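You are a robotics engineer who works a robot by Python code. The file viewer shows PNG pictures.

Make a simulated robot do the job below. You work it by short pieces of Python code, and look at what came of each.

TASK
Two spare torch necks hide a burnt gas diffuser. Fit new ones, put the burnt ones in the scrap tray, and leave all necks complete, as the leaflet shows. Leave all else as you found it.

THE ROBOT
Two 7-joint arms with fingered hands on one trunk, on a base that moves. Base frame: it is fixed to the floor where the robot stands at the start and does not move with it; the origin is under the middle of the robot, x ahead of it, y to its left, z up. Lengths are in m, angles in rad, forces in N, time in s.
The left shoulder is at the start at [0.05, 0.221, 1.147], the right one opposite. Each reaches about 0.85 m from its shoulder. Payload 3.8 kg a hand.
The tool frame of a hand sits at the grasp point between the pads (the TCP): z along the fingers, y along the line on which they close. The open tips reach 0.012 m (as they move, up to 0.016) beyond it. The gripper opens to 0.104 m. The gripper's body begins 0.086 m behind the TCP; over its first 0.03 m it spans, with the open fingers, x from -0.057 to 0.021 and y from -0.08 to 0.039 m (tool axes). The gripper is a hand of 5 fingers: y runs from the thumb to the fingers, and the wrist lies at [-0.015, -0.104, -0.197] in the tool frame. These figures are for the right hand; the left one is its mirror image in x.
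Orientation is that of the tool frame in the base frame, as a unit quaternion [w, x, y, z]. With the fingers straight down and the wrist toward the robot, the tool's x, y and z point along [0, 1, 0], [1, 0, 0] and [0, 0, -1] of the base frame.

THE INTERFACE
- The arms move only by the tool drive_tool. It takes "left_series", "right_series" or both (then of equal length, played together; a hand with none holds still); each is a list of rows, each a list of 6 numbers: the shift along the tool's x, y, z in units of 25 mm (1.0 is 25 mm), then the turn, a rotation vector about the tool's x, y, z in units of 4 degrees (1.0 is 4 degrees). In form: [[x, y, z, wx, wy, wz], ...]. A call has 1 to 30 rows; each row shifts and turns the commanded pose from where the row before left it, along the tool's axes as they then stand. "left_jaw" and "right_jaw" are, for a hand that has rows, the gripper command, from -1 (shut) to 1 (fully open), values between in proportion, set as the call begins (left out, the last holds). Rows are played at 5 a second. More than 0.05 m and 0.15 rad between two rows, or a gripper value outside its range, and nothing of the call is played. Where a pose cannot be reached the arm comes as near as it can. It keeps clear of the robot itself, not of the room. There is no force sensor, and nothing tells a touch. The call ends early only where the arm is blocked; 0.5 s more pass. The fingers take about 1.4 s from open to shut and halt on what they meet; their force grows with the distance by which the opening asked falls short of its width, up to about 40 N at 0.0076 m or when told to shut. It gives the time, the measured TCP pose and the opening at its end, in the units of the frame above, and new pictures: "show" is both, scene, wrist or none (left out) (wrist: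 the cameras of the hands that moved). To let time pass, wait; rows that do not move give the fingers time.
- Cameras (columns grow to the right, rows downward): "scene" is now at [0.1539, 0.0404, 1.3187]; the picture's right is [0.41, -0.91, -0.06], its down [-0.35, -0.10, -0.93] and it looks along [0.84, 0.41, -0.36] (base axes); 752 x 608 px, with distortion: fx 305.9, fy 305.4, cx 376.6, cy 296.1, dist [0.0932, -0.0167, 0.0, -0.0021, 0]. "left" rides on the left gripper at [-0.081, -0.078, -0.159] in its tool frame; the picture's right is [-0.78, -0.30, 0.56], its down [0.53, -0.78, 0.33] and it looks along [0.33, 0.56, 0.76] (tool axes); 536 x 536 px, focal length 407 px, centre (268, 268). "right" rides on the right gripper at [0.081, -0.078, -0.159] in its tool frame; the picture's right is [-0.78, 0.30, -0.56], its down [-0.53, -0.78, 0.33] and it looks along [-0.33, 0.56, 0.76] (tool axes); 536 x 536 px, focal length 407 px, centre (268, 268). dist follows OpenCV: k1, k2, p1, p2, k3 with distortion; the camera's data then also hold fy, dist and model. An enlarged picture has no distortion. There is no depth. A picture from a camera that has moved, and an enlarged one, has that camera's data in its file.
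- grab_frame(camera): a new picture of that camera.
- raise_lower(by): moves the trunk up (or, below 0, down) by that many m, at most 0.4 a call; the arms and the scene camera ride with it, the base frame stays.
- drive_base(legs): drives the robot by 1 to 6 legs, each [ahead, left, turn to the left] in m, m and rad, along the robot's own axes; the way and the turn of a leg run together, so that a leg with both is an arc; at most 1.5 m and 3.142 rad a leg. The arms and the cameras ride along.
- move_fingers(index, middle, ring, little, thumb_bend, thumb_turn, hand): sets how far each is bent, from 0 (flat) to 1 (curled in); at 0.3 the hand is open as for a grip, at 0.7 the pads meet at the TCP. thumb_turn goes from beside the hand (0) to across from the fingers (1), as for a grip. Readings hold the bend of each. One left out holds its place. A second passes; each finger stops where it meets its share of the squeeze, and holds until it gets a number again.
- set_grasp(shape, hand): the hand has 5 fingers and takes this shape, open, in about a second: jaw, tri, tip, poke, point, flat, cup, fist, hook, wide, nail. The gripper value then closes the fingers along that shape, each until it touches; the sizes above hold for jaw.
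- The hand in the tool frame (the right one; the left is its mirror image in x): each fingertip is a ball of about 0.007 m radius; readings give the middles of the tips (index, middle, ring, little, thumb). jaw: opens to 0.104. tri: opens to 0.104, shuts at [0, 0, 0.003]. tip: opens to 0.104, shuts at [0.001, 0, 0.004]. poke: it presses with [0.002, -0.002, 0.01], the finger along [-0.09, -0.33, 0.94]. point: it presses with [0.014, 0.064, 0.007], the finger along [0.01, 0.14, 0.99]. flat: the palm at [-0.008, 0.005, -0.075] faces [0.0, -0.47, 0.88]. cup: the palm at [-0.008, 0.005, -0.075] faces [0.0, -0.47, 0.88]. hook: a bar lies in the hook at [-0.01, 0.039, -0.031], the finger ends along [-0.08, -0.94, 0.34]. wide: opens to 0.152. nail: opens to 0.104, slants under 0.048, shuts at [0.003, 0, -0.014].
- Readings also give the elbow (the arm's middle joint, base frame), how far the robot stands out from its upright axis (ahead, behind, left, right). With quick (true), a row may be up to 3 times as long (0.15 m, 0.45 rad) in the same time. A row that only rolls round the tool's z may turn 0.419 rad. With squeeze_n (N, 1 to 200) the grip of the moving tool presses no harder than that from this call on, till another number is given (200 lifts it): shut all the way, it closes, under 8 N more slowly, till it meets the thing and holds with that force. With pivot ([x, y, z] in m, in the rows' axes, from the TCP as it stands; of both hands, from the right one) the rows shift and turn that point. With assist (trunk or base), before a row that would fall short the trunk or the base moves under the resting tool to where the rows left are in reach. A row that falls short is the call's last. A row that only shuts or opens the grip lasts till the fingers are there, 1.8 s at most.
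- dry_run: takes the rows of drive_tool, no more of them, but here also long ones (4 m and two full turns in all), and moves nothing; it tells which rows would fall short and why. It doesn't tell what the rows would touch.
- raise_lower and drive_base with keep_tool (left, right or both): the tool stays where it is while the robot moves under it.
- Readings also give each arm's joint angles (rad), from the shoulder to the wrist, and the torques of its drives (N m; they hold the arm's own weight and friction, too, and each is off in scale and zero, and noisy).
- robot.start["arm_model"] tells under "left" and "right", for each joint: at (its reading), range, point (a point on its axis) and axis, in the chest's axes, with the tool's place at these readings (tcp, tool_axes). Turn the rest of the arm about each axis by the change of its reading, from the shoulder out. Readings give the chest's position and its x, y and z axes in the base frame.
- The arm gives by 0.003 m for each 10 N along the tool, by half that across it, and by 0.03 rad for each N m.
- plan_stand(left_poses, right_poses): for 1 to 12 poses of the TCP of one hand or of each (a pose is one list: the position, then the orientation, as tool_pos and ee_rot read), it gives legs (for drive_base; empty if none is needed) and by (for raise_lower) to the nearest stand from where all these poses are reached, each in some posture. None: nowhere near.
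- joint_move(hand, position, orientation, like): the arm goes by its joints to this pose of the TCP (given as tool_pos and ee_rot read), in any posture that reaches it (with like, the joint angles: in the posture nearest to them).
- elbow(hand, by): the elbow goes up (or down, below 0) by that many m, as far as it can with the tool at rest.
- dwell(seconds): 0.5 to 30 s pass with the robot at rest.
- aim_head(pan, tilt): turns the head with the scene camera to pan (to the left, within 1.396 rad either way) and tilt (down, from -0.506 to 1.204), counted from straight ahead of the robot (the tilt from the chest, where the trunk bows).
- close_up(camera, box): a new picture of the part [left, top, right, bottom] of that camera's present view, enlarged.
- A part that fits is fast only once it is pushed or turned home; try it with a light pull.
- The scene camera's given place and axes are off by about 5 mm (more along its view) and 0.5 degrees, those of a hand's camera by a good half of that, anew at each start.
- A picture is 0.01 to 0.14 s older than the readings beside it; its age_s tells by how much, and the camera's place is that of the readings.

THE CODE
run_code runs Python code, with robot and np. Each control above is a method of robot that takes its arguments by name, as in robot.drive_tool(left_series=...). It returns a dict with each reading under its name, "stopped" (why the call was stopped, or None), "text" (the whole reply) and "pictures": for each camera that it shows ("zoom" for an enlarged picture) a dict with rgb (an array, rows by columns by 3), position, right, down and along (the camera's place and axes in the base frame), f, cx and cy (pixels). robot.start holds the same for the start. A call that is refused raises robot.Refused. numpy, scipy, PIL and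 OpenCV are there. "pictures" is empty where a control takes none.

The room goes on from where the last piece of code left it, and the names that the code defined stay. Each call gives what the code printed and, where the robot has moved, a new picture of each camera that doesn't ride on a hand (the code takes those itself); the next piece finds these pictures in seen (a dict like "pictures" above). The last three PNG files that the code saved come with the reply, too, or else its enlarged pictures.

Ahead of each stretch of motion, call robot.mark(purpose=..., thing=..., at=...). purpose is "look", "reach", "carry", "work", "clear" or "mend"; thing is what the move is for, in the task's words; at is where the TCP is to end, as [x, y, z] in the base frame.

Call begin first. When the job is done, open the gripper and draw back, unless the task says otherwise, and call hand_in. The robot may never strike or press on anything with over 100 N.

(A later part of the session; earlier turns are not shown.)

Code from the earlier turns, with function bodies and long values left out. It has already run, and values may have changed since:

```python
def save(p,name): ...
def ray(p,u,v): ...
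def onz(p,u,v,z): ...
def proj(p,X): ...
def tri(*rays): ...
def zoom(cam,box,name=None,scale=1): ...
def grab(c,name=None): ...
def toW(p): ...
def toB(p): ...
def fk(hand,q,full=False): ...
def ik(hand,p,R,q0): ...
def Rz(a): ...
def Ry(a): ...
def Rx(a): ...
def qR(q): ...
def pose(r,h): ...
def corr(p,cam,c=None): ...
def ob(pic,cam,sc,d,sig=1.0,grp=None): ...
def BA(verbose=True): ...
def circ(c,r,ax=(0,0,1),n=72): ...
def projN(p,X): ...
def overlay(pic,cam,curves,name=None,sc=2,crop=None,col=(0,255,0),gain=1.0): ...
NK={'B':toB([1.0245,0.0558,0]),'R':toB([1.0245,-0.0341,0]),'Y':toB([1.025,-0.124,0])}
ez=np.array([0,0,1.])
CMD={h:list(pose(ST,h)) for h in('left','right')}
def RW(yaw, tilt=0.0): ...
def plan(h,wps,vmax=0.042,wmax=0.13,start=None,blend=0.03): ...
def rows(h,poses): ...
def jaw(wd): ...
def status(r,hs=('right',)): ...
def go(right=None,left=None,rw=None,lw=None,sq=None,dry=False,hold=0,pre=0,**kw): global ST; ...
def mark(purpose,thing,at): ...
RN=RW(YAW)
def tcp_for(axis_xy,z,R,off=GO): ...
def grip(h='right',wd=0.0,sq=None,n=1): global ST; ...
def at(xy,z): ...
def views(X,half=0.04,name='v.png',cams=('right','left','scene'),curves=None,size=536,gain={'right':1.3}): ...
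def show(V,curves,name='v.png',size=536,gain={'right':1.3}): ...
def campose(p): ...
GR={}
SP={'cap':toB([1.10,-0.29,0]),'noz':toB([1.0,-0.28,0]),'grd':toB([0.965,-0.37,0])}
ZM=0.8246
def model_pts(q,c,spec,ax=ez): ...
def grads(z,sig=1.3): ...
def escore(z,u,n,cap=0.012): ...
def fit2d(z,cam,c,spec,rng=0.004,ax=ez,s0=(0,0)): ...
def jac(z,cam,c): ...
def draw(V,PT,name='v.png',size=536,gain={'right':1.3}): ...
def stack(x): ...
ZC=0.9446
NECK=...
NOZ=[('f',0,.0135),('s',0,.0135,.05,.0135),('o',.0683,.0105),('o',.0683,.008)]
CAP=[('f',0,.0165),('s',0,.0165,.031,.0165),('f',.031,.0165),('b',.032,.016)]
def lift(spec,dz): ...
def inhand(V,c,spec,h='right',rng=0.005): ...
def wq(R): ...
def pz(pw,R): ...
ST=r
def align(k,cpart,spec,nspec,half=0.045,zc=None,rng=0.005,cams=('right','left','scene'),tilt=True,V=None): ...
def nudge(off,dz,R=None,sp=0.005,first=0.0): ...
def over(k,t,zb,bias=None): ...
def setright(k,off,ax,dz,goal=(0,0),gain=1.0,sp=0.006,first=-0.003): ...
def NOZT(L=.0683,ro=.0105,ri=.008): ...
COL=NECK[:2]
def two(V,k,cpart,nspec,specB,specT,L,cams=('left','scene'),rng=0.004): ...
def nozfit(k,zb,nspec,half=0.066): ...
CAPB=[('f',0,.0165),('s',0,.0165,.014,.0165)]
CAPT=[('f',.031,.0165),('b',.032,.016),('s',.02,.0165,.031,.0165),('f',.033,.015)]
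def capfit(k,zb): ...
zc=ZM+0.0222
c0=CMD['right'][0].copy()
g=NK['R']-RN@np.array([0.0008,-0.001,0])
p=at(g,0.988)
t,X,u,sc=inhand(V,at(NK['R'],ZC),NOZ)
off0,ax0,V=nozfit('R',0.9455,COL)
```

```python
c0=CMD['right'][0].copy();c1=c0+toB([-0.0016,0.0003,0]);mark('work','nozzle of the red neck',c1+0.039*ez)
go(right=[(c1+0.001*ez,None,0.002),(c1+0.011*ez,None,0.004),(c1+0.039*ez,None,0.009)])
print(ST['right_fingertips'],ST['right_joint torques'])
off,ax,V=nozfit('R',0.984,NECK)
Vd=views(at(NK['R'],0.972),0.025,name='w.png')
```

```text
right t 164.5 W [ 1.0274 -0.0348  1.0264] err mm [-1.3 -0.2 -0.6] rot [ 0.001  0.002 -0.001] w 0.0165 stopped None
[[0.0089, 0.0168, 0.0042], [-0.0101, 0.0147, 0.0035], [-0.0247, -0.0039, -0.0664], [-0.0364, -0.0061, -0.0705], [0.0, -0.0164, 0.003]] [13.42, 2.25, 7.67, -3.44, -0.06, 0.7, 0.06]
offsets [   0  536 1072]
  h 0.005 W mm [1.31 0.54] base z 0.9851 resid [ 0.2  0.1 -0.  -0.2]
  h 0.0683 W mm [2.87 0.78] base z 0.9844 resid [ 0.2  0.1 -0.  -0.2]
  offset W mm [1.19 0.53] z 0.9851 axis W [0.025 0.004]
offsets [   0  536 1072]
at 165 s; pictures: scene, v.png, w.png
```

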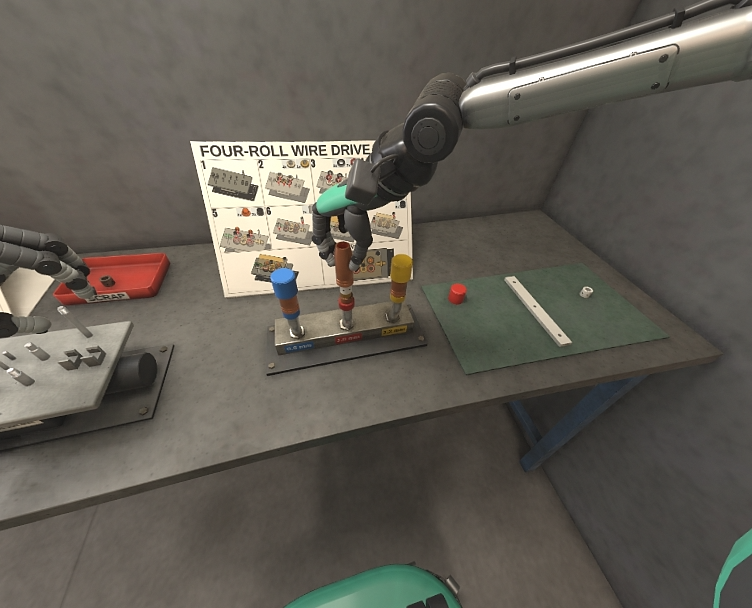

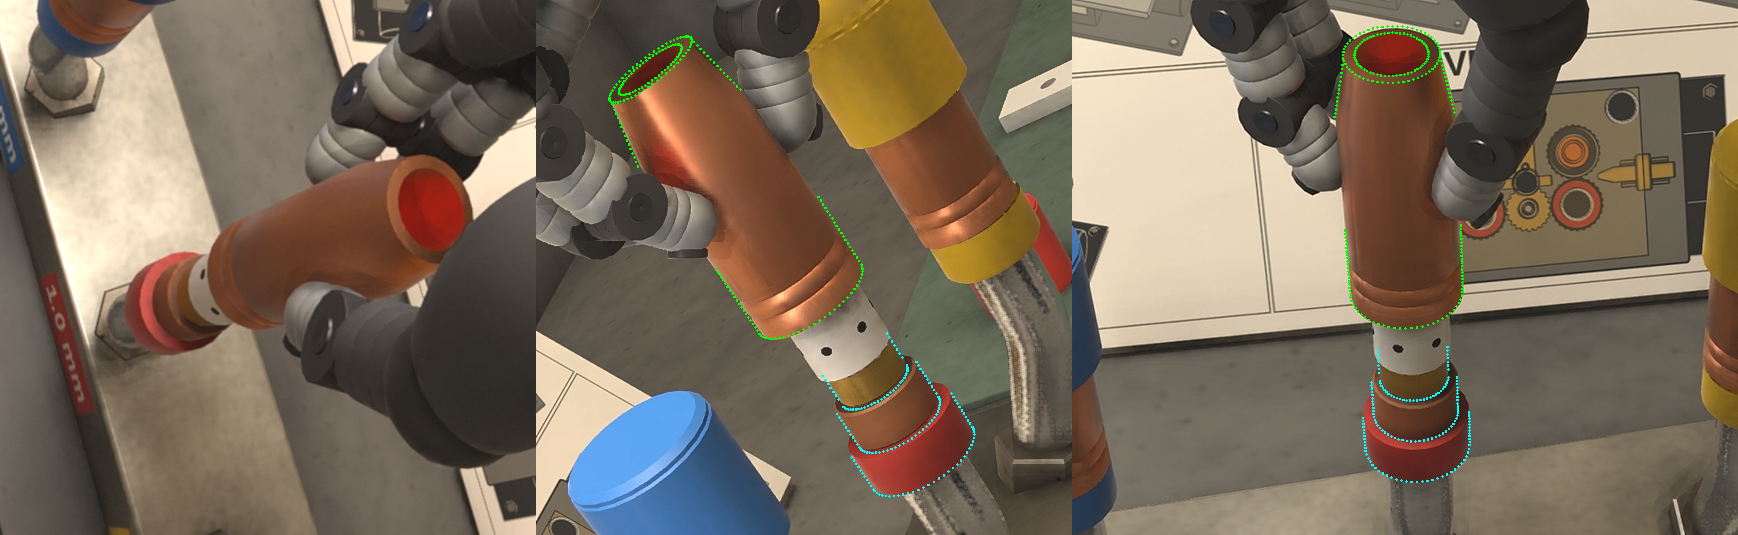

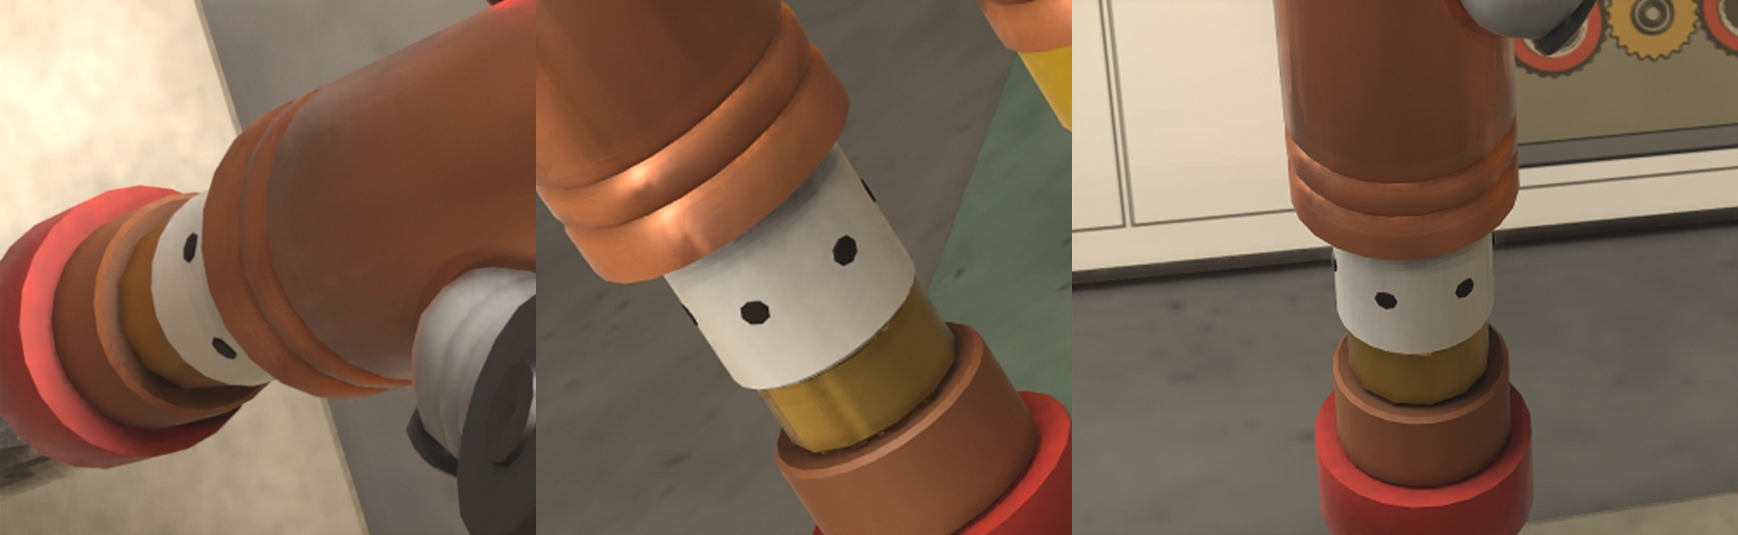

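```python
mark('work','nozzle on the red neck',CMD['right'][0]-0.043*ez)
setright('R',off,ax*[0.85,0.85,1],-(off[2]-0.9605),gain=0.9,first=-0.002,sp=0.006)
print(ST['right_fingertips'],ST['right_joint torques'])
off,ax,V=nozfit('R',0.9605,NECK[:4])
```

```text
right t 166.0 W [ 1.0252 -0.0366  1.0029] err mm [-1.3 -1.4  0.5] rot [-0.005  0.001  0.001] w 0.0164 stopped None
[[0.01, 0.0163, 0.004], [-0.0097, 0.0147, 0.0038], [-0.0247, -0.0039, -0.0664], [-0.0364, -0.0061, -0.0705], [0.0, -0.0164, 0.003]] [13.57, 2.13, 7.43, -2.92, -0.19, 0.82, 0.05]
offsets [   0  536 1072]
  h 0.005 W mm [-0.74 -0.98] base z 0.9609 resid [ 0.1  0.  -0.  -0.1]
  h 0.0683 W mm [-0.66 -0.99] base z 0.9604 resid [ 0.1  0.  -0.  -0.1]
  offset W mm [-0.74 -0.98] z 0.9609 axis W [ 0.001 -0.   ]
at 166 s; pictures: scene, v.png
```

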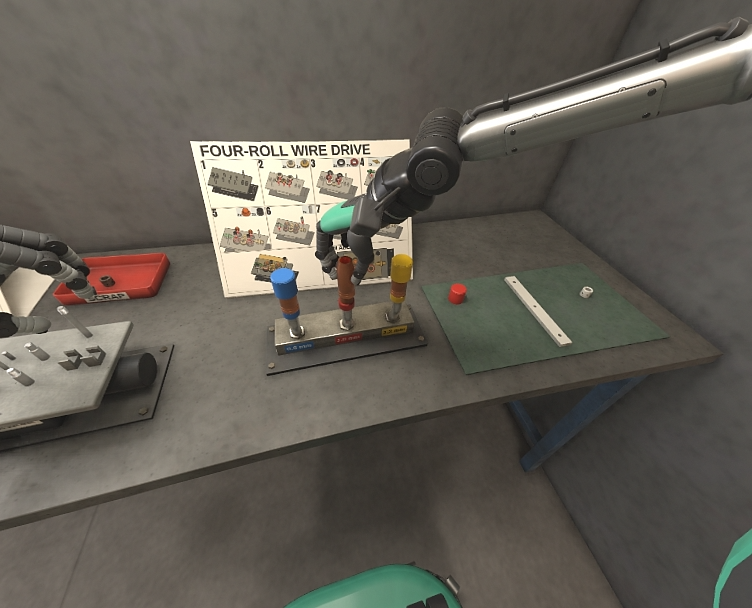

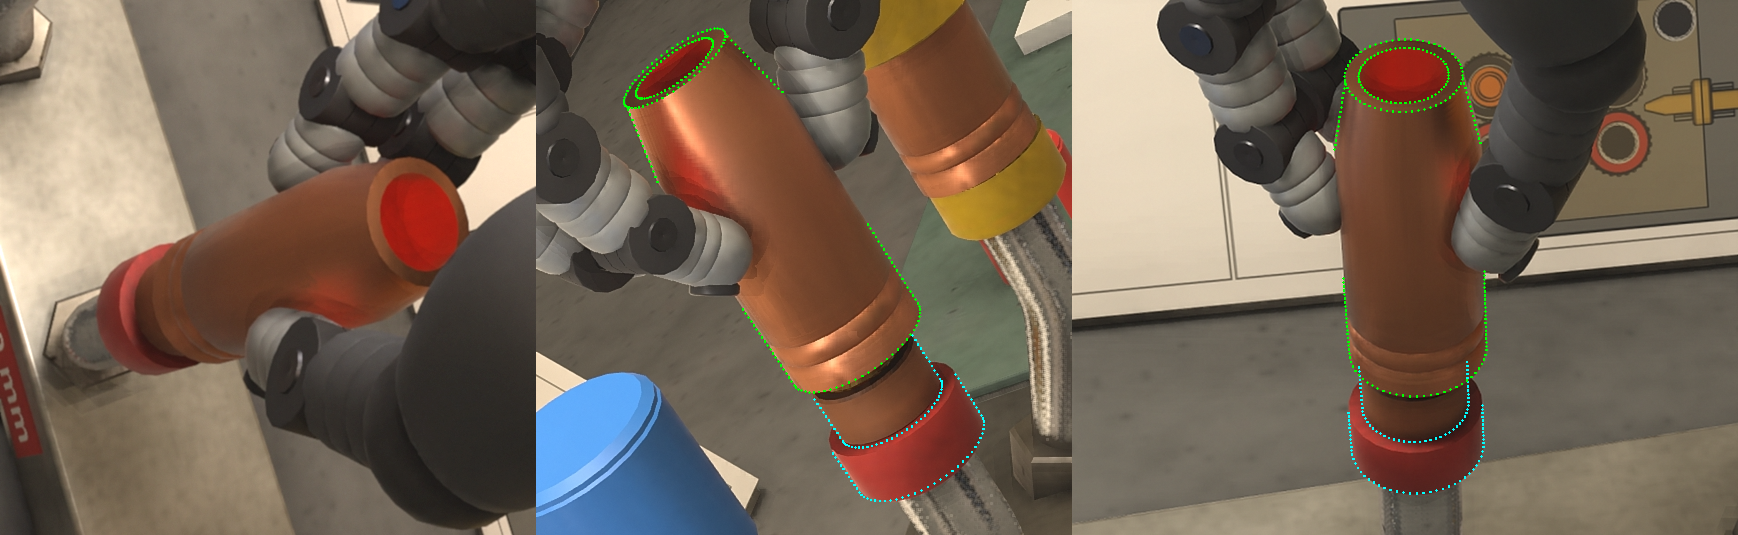

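```python
nudge(off*0.75,-0.009,first=-0.001,sp=0.003)
print(ST['right_fingertips'],ST['right_joint torques'])
off,ax,V=nozfit('R',0.952,COL)
```

```text
right t 167.3 W [ 1.0277 -0.0355  0.9949] err mm [ 0.7 -1.   1.5] rot [-0.003 -0.     0.001] w 0.0166 stopped None
[[0.0086, 0.0157, 0.004], [-0.0097, 0.0147, 0.0038], [-0.0247, -0.0039, -0.0664], [-0.0364, -0.0061, -0.0705], [0.0, -0.0164, 0.003]] [11.66, 2.72, 6.26, -2.29, -0.08, 0.66, 0.07]
offsets [   0  536 1072]
  h 0.005 W mm [0.52 0.  ] base z 0.9534 resid [ 0.2  0.1 -0.  -0.2]
  h 0.0683 W mm [ 1.15 -0.36] base z 0.9529 resid [ 0.2  0.1 -0.  -0.2]
  offset W mm [0.47 0.03] z 0.9534 axis W [ 0.01  -0.006]
at 167 s; pictures: scene, v.png
```

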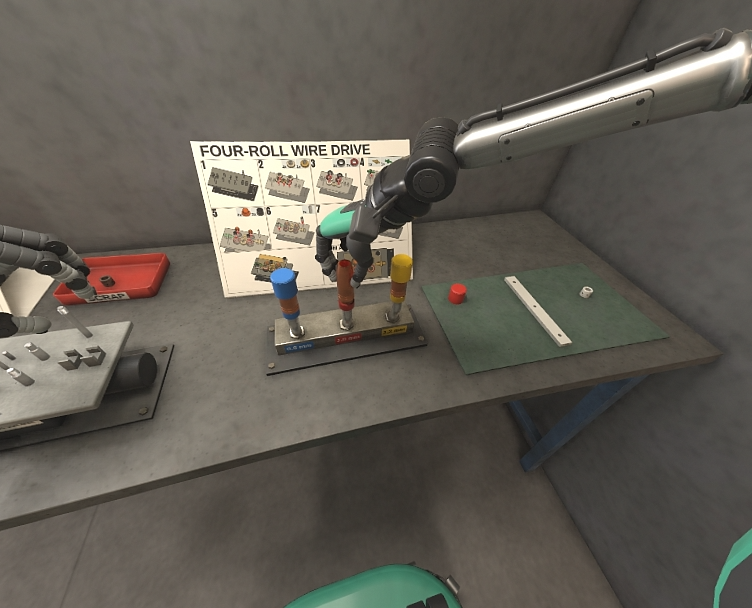

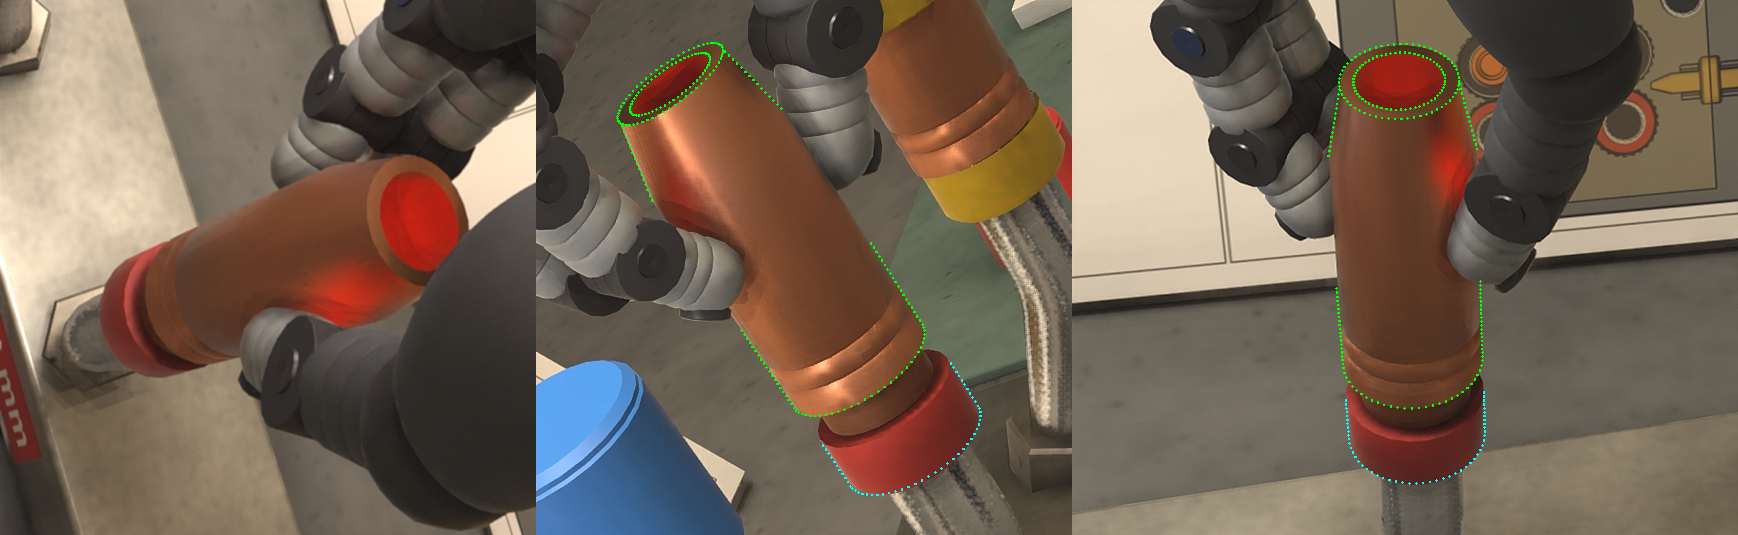

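```python
c0=CMD['right'][0].copy()
go(right=[(c0+toB([-0.0008,0.0003,-0.0095]),None,0.003)])
print(ST['right_fingertips'],ST['right_joint torques'])
off,ax,V=nozfit('R',0.948,COL)
```

```text
right t 168.7 W [ 1.0269 -0.0336  0.99  ] err mm [0.7 0.6 6.1] rot [-0.003 -0.007  0.001] w 0.0166 stopped None
[[0.0086, 0.0157, 0.004], [-0.0097, 0.0147, 0.0038], [-0.0247, -0.0039, -0.0664], [-0.0364, -0.0061, -0.0705], [0.0, -0.0164, 0.003]] [8.27, 3.51, 3.26, -0.48, 0.18, -0.16, 0.02]
offsets [   0  536 1072]
  h 0.005 W mm [-0.15  0.07] base z 0.9489 resid [ 0.2  0.1 -0.  -0.2]
  h 0.0683 W mm [-0.02  0.79] base z 0.9483 resid [ 0.2  0.1 -0.  -0.2]
  offset W mm [-0.16  0.02] z 0.9489 axis W [0.002 0.011]
at 169 s; pictures: scene, v.png
```

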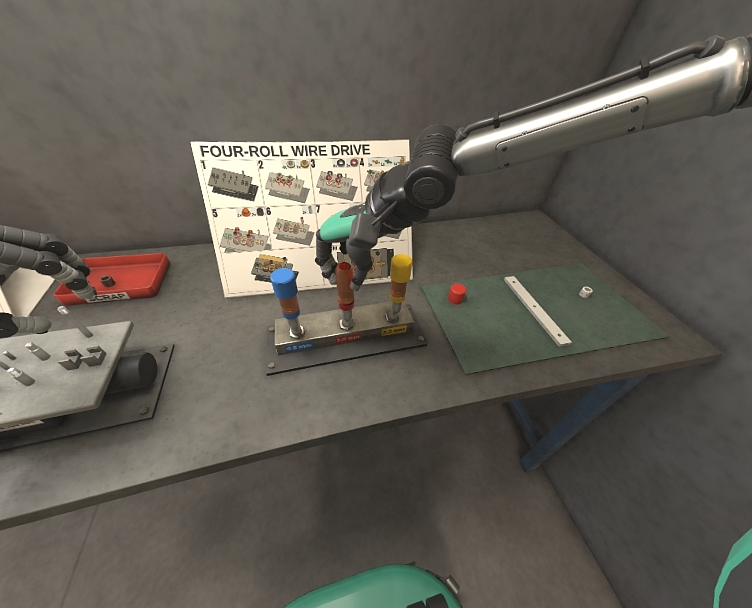

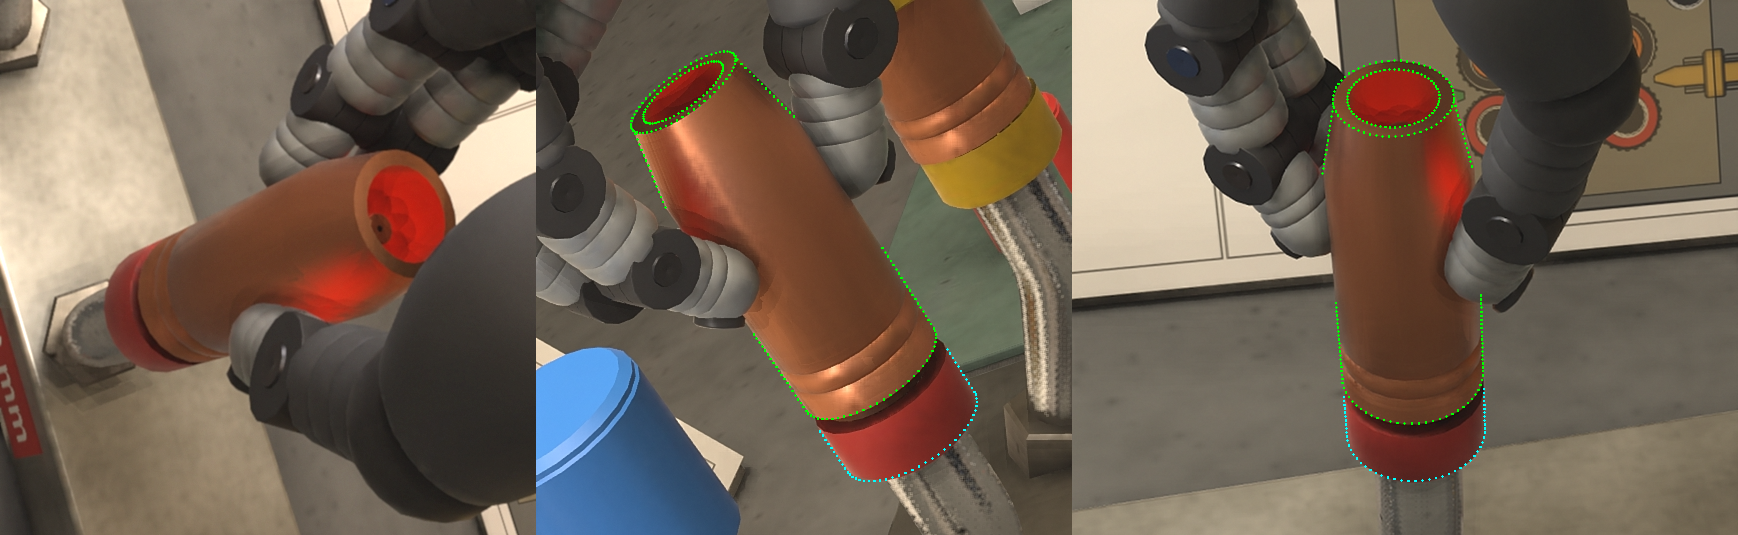

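```python
c0=CMD['right'][0].copy()
go(right=[(c0+toB([-0.0002,-0.0005,-0.005]),None,0.002)])
print(ST['right_fingertips'],ST['right_joint torques'])
off,ax,V=nozfit('R',0.946,COL)
```

```text
right t 169.7 W [ 1.0254 -0.0346  0.9863] err mm [-0.5  0.1  7.4] rot [-0.001 -0.008  0.001] w 0.0179 stopped None
[[0.0082, 0.0155, 0.0035], [-0.0092, 0.0156, 0.0029], [-0.0247, -0.0039, -0.0664], [-0.0364, -0.0061, -0.0705], [0.0, -0.0164, 0.003]] [7.29, 3.21, 2.83, -0.26, 0.22, -0.27, -0.02]
offsets [   0  536 1072]
  h 0.005 W mm [-0.59 -0.  ] base z 0.9451 resid [ 0.2  0.1 -0.  -0.2]
  h 0.0683 W mm [-0.64  0.14] base z 0.9444 resid [ 0.2  0.1 -0.  -0.2]
  offset W mm [-0.58 -0.01] z 0.9451 axis W [-0.001  0.002]
at 170 s; pictures: scene, v.png
```

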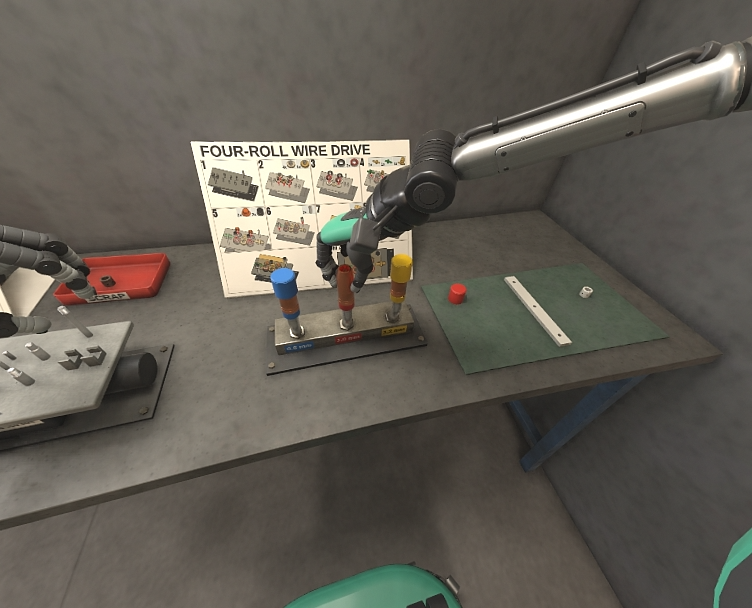

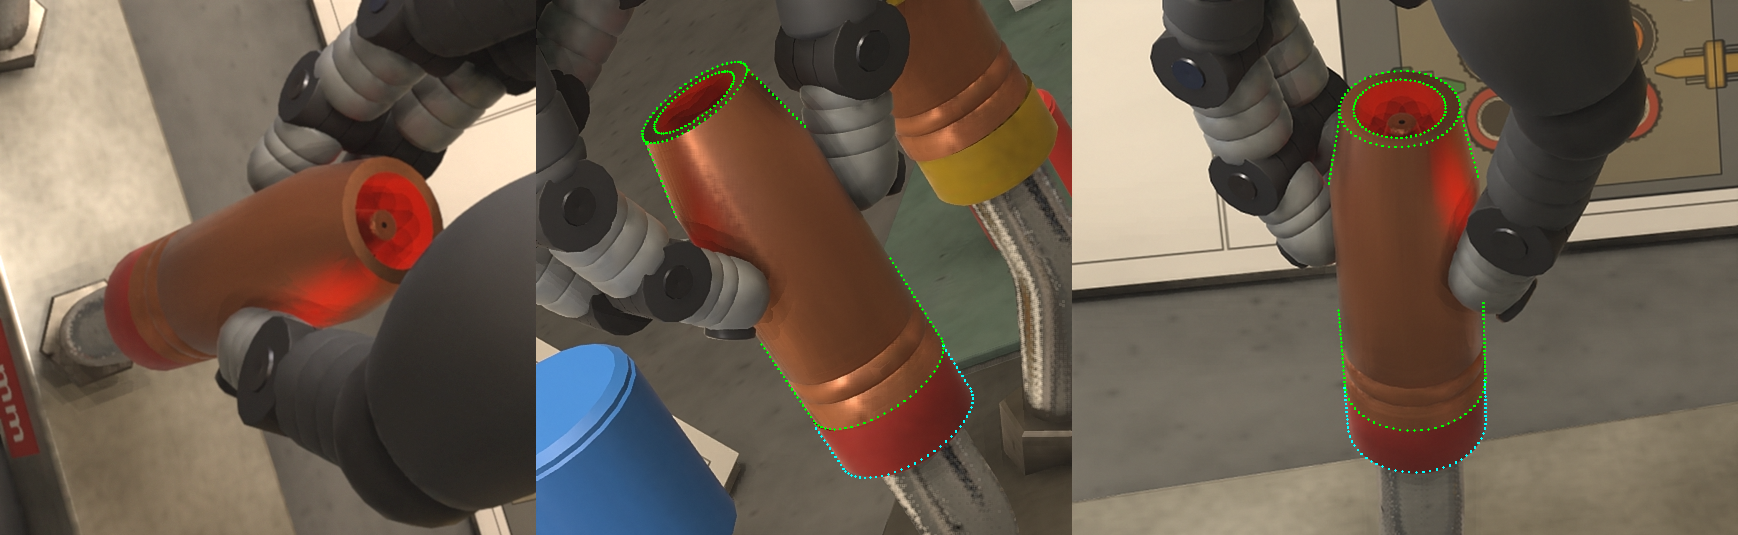

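```python
c0=CMD['right'][0].copy();mark('work','light pull on the nozzle of the red neck',c0+0.0095*ez)
go(right=[(c0+toB([0.0003,0,0.0095]),None,0.003)])
print(ST['right_fingertips'],ST['right_joint torques'])
off,ax,V=nozfit('R',0.9455,COL)
```

```text
right t 171.0 W [ 1.0268 -0.0346  0.9854] err mm [ 0.5  0.1 -3. ] rot [-0.005  0.001  0.001] w 0.0175 stopped None
[[0.0082, 0.0155, 0.0035], [-0.0092, 0.0156, 0.0029], [-0.0247, -0.0039, -0.0664], [-0.0364, -0.0061, -0.0705], [0.0, -0.0164, 0.003]] [14.36, 1.27, 8.32, -2.14, 0.2, 0.8, 0.05]
offsets [   0  536 1072]
  h 0.005 W mm [-0.6   0.03] base z 0.9452 resid [ 0.2  0.1 -0.  -0.3]
  h 0.0683 W mm [-0.61  0.05] base z 0.9446 resid [ 0.3  0.1 -0.  -0.3]
  offset W mm [-0.59  0.03] z 0.9452 axis W [-0.  0.]
at 171 s; pictures: scene, v.png
```

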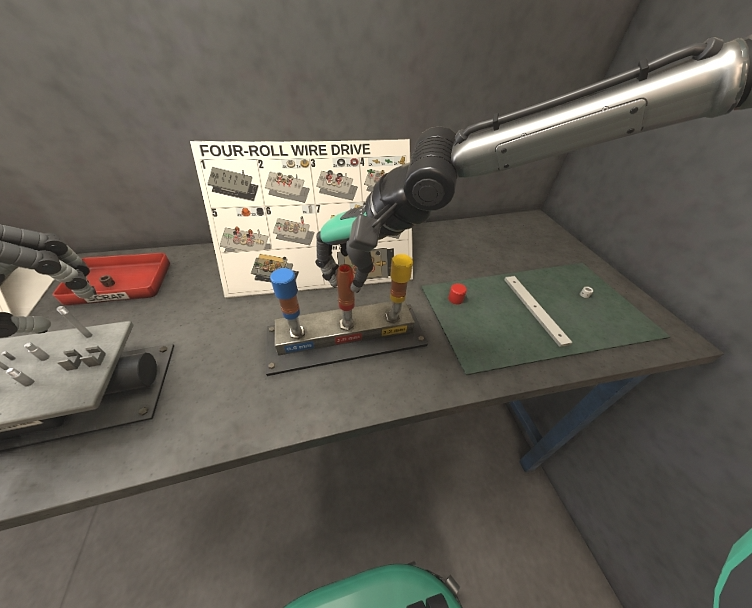

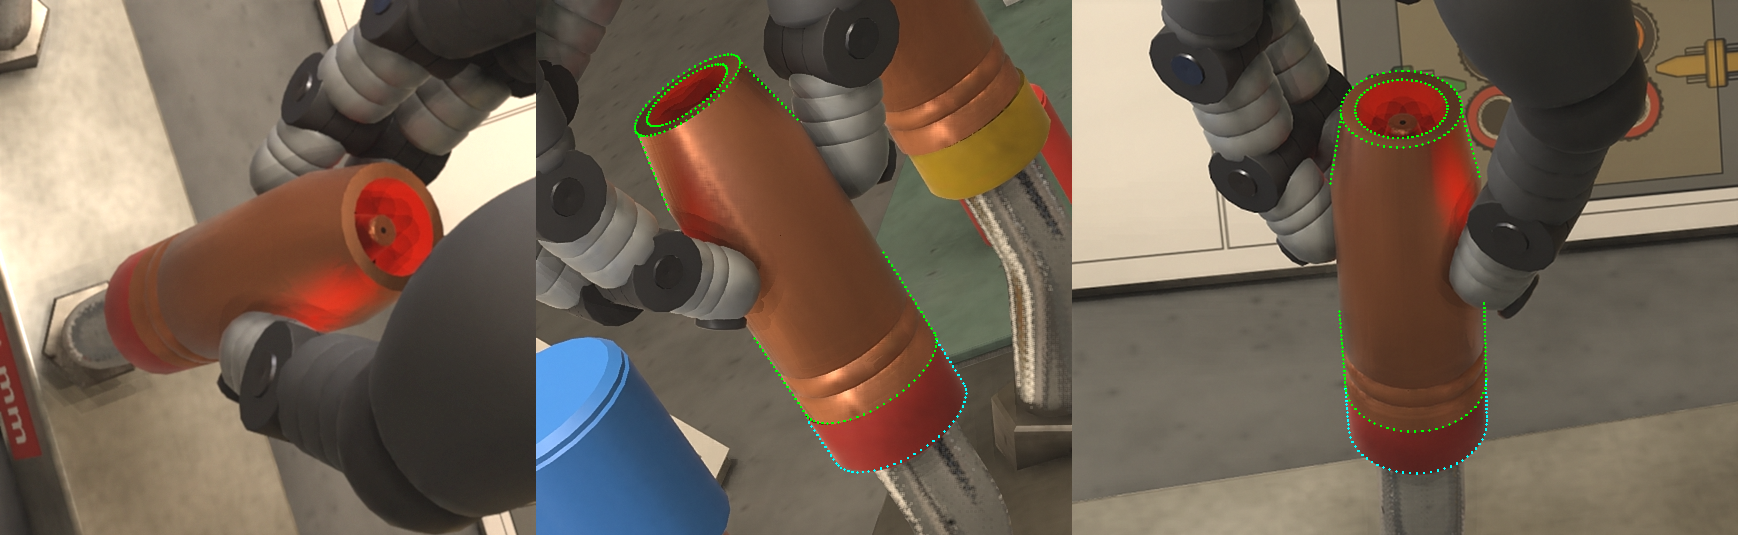

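```python
mark('clear','nozzle on the red neck',at(NK['R'],1.055))
c0=CMD['right'][0].copy()
g=GR['capR']['xy']-RN@np.array([0.001,-0.001,0])+toB([0.002,0,0]);p=at(g,ZM+0.0222)
go(right=[(c0-0.002*ez,None,0.002)],rw=0.05,hold=1)
mark('reach','red cap',p)
go(right=[(at(c0,1.035),RN,0.02),(at(c0,1.055),RN,0.025),(at(0.2*c0+0.8*g,1.05),RN,0.04),(at(g,0.95),RN),(at(g,0.885),RN,0.03),(p,RN,0.016)])
V=views(at(g,ZM+0.02),0.05,cams=('right','scene'))
t,X,u,sc=inhand(V,at(GR['capR']['xy'],ZM),CAP);print('cap in tool',t,toW(X),sc)
draw(V,{'right':[(u,(0,255,0))]})
```

```text
right t 173.0 W [ 1.0239 -0.0332  0.9855] err mm [-2.4  1.5 -0.9] rot [-0.003 -0.     0.001] w 0.0502 stopped None
right t 177.1 W [ 1.0995 -0.293   0.8462] err mm [-2.  -3.5 -0.6] rot [-0.003 -0.001  0.001] w 0.0502 stopped None
offsets [  0 536]
cap in tool [ 0.0042 -0.0012  0.0218] [ 1.0972 -0.2897  0.8246] 1.3829974971004728
at 177 s; pictures: scene, v.png
```

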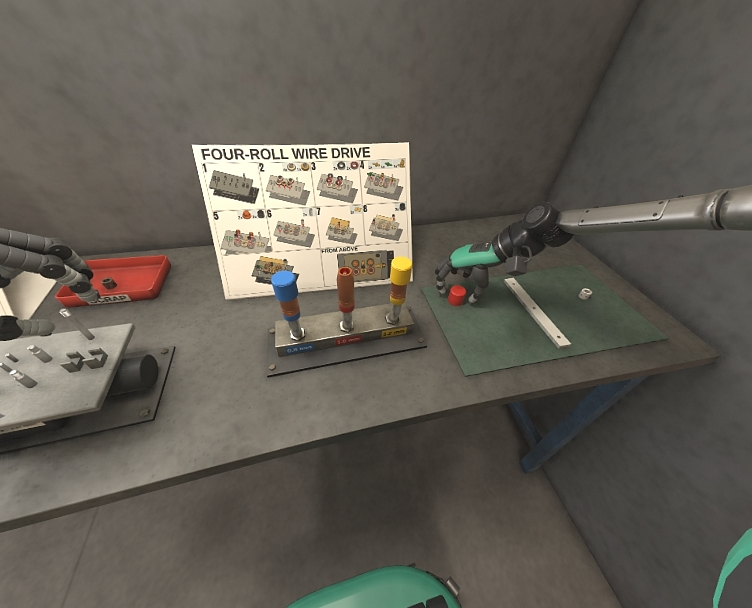

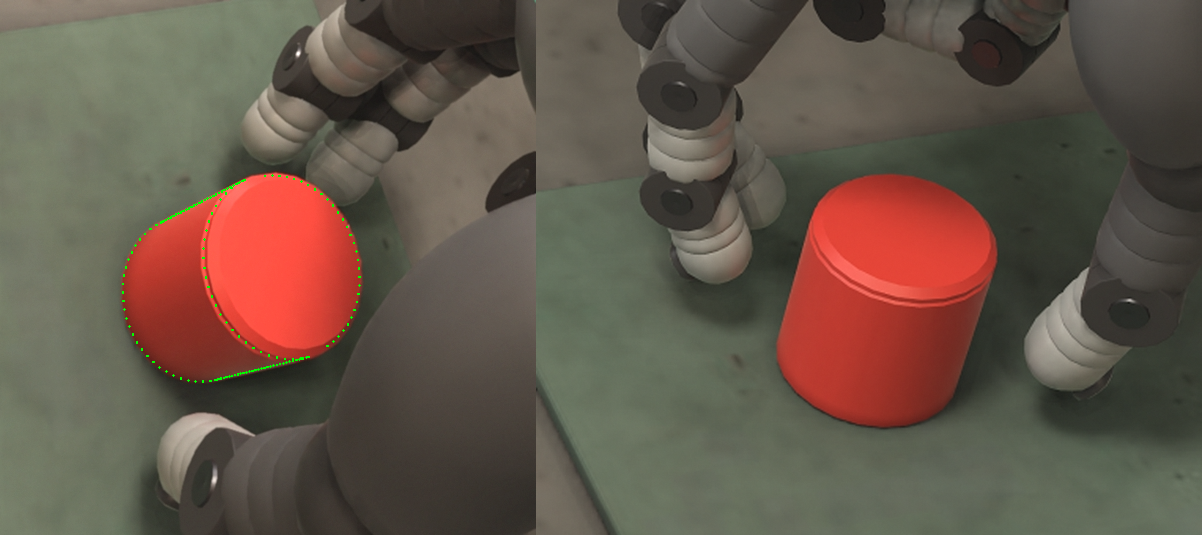

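```python
go(right=[(CMD['right'][0]+RN@np.array([t[0]-0.001,0,-0.0005]),RN,0.003)],rw=0.0,sq=18,hold=4);print(ST['right_fingertips'])
V=views(at(g,ZM+0.02),0.05,cams=('right',))
t,X,u,sc=inhand(V,at(GR['capR']['xy'],ZM),CAP);print('cap in tool',t,toW(X),sc)
BIAS=np.array([0.0015,0.0])
pH=over('R',t,1.018);c0=CMD['right'][0].copy()
mark('carry','red cap to the red neck',at(pH,1.004))
go(right=[(at(c0,0.87),RN,0.012),(at(c0,0.94),RN,0.035),(at(0.8*c0+0.2*pH,1.062),RN),(at(pH,1.065),RN,0.035),(pH,RN,0.012)])
print(ST['right_fingertips'])
off,ax,V=capfit('R',1.018)
```

```text
right t 179.4 W [ 1.097  -0.2882  0.8477] err mm [-2.3 -0.9  0.4] rot [-0.003 -0.001  0.001] w 0.0231 stopped None
[[0.0086, 0.0199, 0.0045], [-0.0097, 0.0178, 0.004], [-0.0246, -0.0065, -0.0639], [-0.0355, -0.0064, -0.0699], [0.0, -0.021, 0.0029]]
offsets [0]
cap in tool [0.0026 0.0006 0.0231] [ 1.0971 -0.2852  0.8246] 1.0703479228543984
right t 183.1 W [ 1.0282 -0.0337  1.0392] err mm [-1.4  2.3 -1.1] rot [-0.002  0.001  0.001] w 0.0228 stopped None
[[0.0086, 0.0199, 0.0045], [-0.0077, 0.0164, 0.005], [-0.0249, -0.0044, -0.0654], [-0.0369, -0.0059, -0.0706], [0.0, -0.021, 0.0029]]
offsets [   0  536 1072]
  h 0.005 W mm [0.23 0.38] base z 1.0164 resid [ 0.4  0.2 -0.1 -0.4]
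  h 0.032 W mm [0.01 0.49] base z 1.0179 resid [ 0.5  0.2 -0.1 -0.5]
  offset W mm [0.26 0.36] z 1.0164 axis W [-0.008  0.004]
at 183 s; pictures: scene, v.png
```

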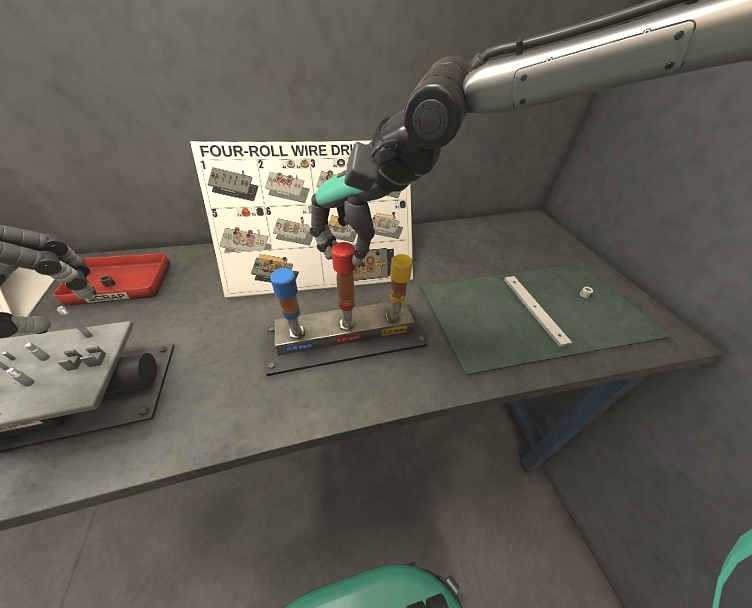

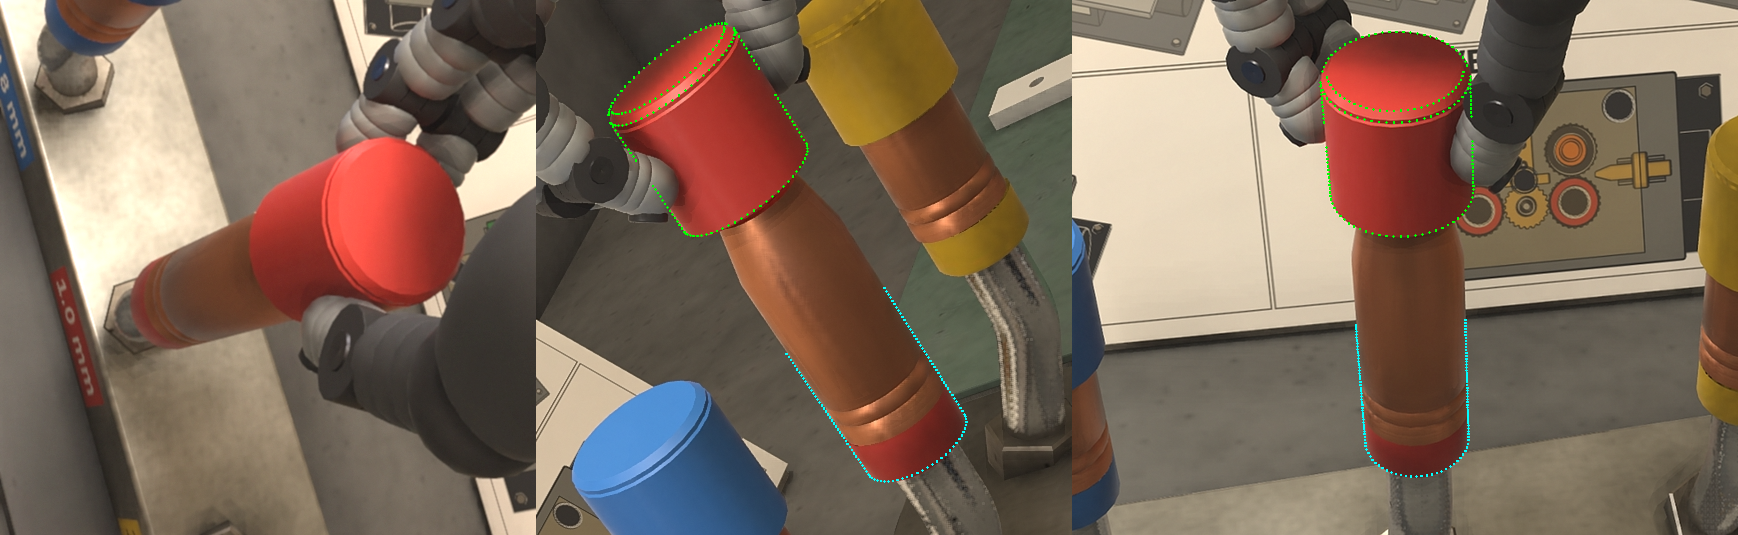

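```python
c0=CMD['right'][0].copy();p=c0-off*[1,1,0]*0.5-(off[2]-0.9812+0.0015)*ez;mark('work','red cap on the red neck',p)
go(right=[(p+0.008*ez,None,0.008),(p,None,0.004)]);print(ST['right_fingertips'],ST['right_joint torques'])
V=views(at(NK['R'],0.975),0.05);off,ax=two(V,'R',at(NK['R'],0.9817),COL,CAPB,CAPT,.032)
```

```text
right t 184.8 W [ 1.0297 -0.0349  1.0045] err mm [0.3 1.2 0.9] rot [-0.003 -0.001  0.001] w 0.0229 stopped None
[[0.0086, 0.0199, 0.0045], [-0.0077, 0.0164, 0.005], [-0.0249, -0.0044, -0.0654], [-0.0369, -0.0059, -0.0706], [0.0, -0.021, 0.0029]] [12.82, 2.16, 6.75, -3.16, -0.22, 0.74, 0.04]
offsets [   0  536 1072]
  h 0.005 W mm [-0.1  -0.34] base z 0.9824 resid [ 0.4  0.2 -0.1 -0.4]
  h 0.032 W mm [-0.06 -0.46] base z 0.9836 resid [ 0.4  0.2 -0.1 -0.4]
  offset W mm [-0.11 -0.32] z 0.9824 axis W [ 0.002 -0.004]
at 185 s; pictures: scene, v.png
```

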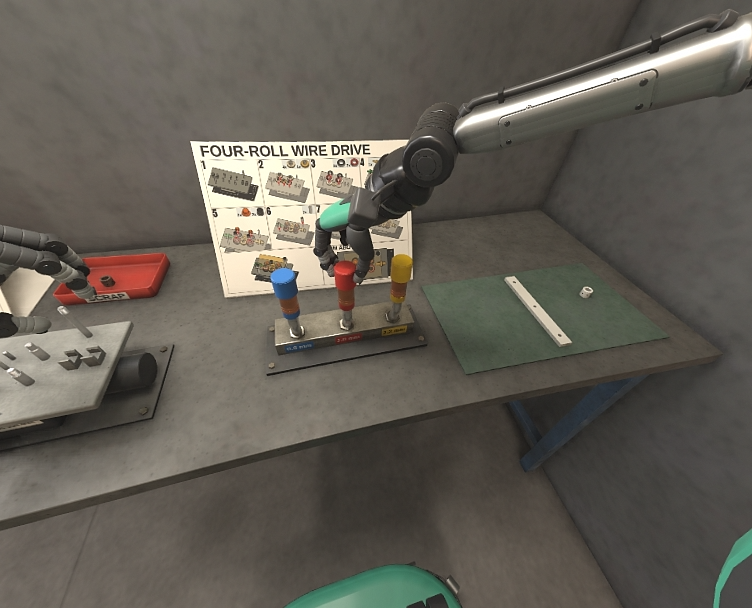

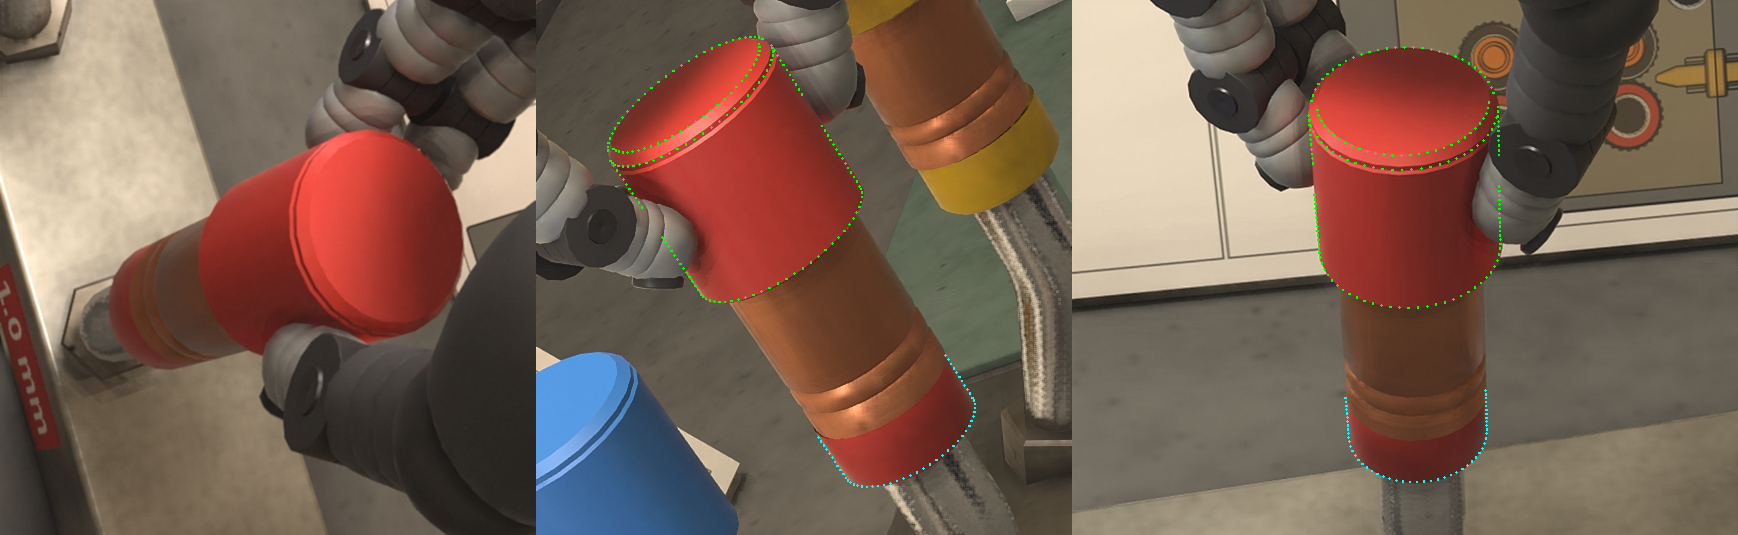

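```python
mark('clear','red cap',at(NK['R'],1.047))
c0=CMD['right'][0].copy()
go(right=[(c0-0.001*ez,None,0.002)],rw=0.052,hold=2)
V=views(at(NK['R'],0.975),0.05,name='w.png');two(V,'R',at(NK['R'],0.9817),COL,CAPB,CAPT,.032)
g=NK['B']-RN@np.array([0.0008,-0.001,0]);p=at(g,1.004)
mark('reach','blue cap',p)
go(right=[(at(c0,1.047),RN,0.02),(at(g,1.047),RN,0.03),(p,RN,0.016)])
V=views(at(NK['B'],0.98),0.05)
t,X,u,sc=inhand(V,at(NK['B'],0.9815),CAP);print('cap in tool',t,toW(X),sc)
draw(V,{'right':[(u,(0,255,0))]});print(ST['right_joint torques'],ST['right_joint angles'])
```

```text
right t 186.8 W [ 1.0296 -0.0347  1.0031] err mm [0.1 1.5 0.5] rot [-0.003 -0.001  0.001] w 0.0522 stopped None
offsets [   0  536 1072]
  h 0.005 W mm [-0.09 -0.26] base z 0.9813 resid [ 0.4  0.1 -0.1 -0.4]
  h 0.032 W mm [-0.44 -0.15] base z 0.9828 resid [ 0.4  0.2 -0.1 -0.4]
  offset W mm [-0.03 -0.28] z 0.9813 axis W [-0.012  0.004]
right t 189.4 W [1.0256 0.0565 1.0038] err mm [-1.8 -0.1 -0.2] rot [-0.003 -0.001  0.001] w 0.0522 stopped None
offsets [   0  536 1072]
cap in tool [ 0.0006 -0.0017  0.0214] [1.0251 0.0554 0.9815] 1.4294461423660418
[14.97, -0.07, 8.19, -1.64, -0.24, 0.63, 0.02] [-1.157, 2.56, 1.286, 1.827, 1.464, -0.824, 0.552]
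at 189 s; pictures: scene, w.png, v.png
```

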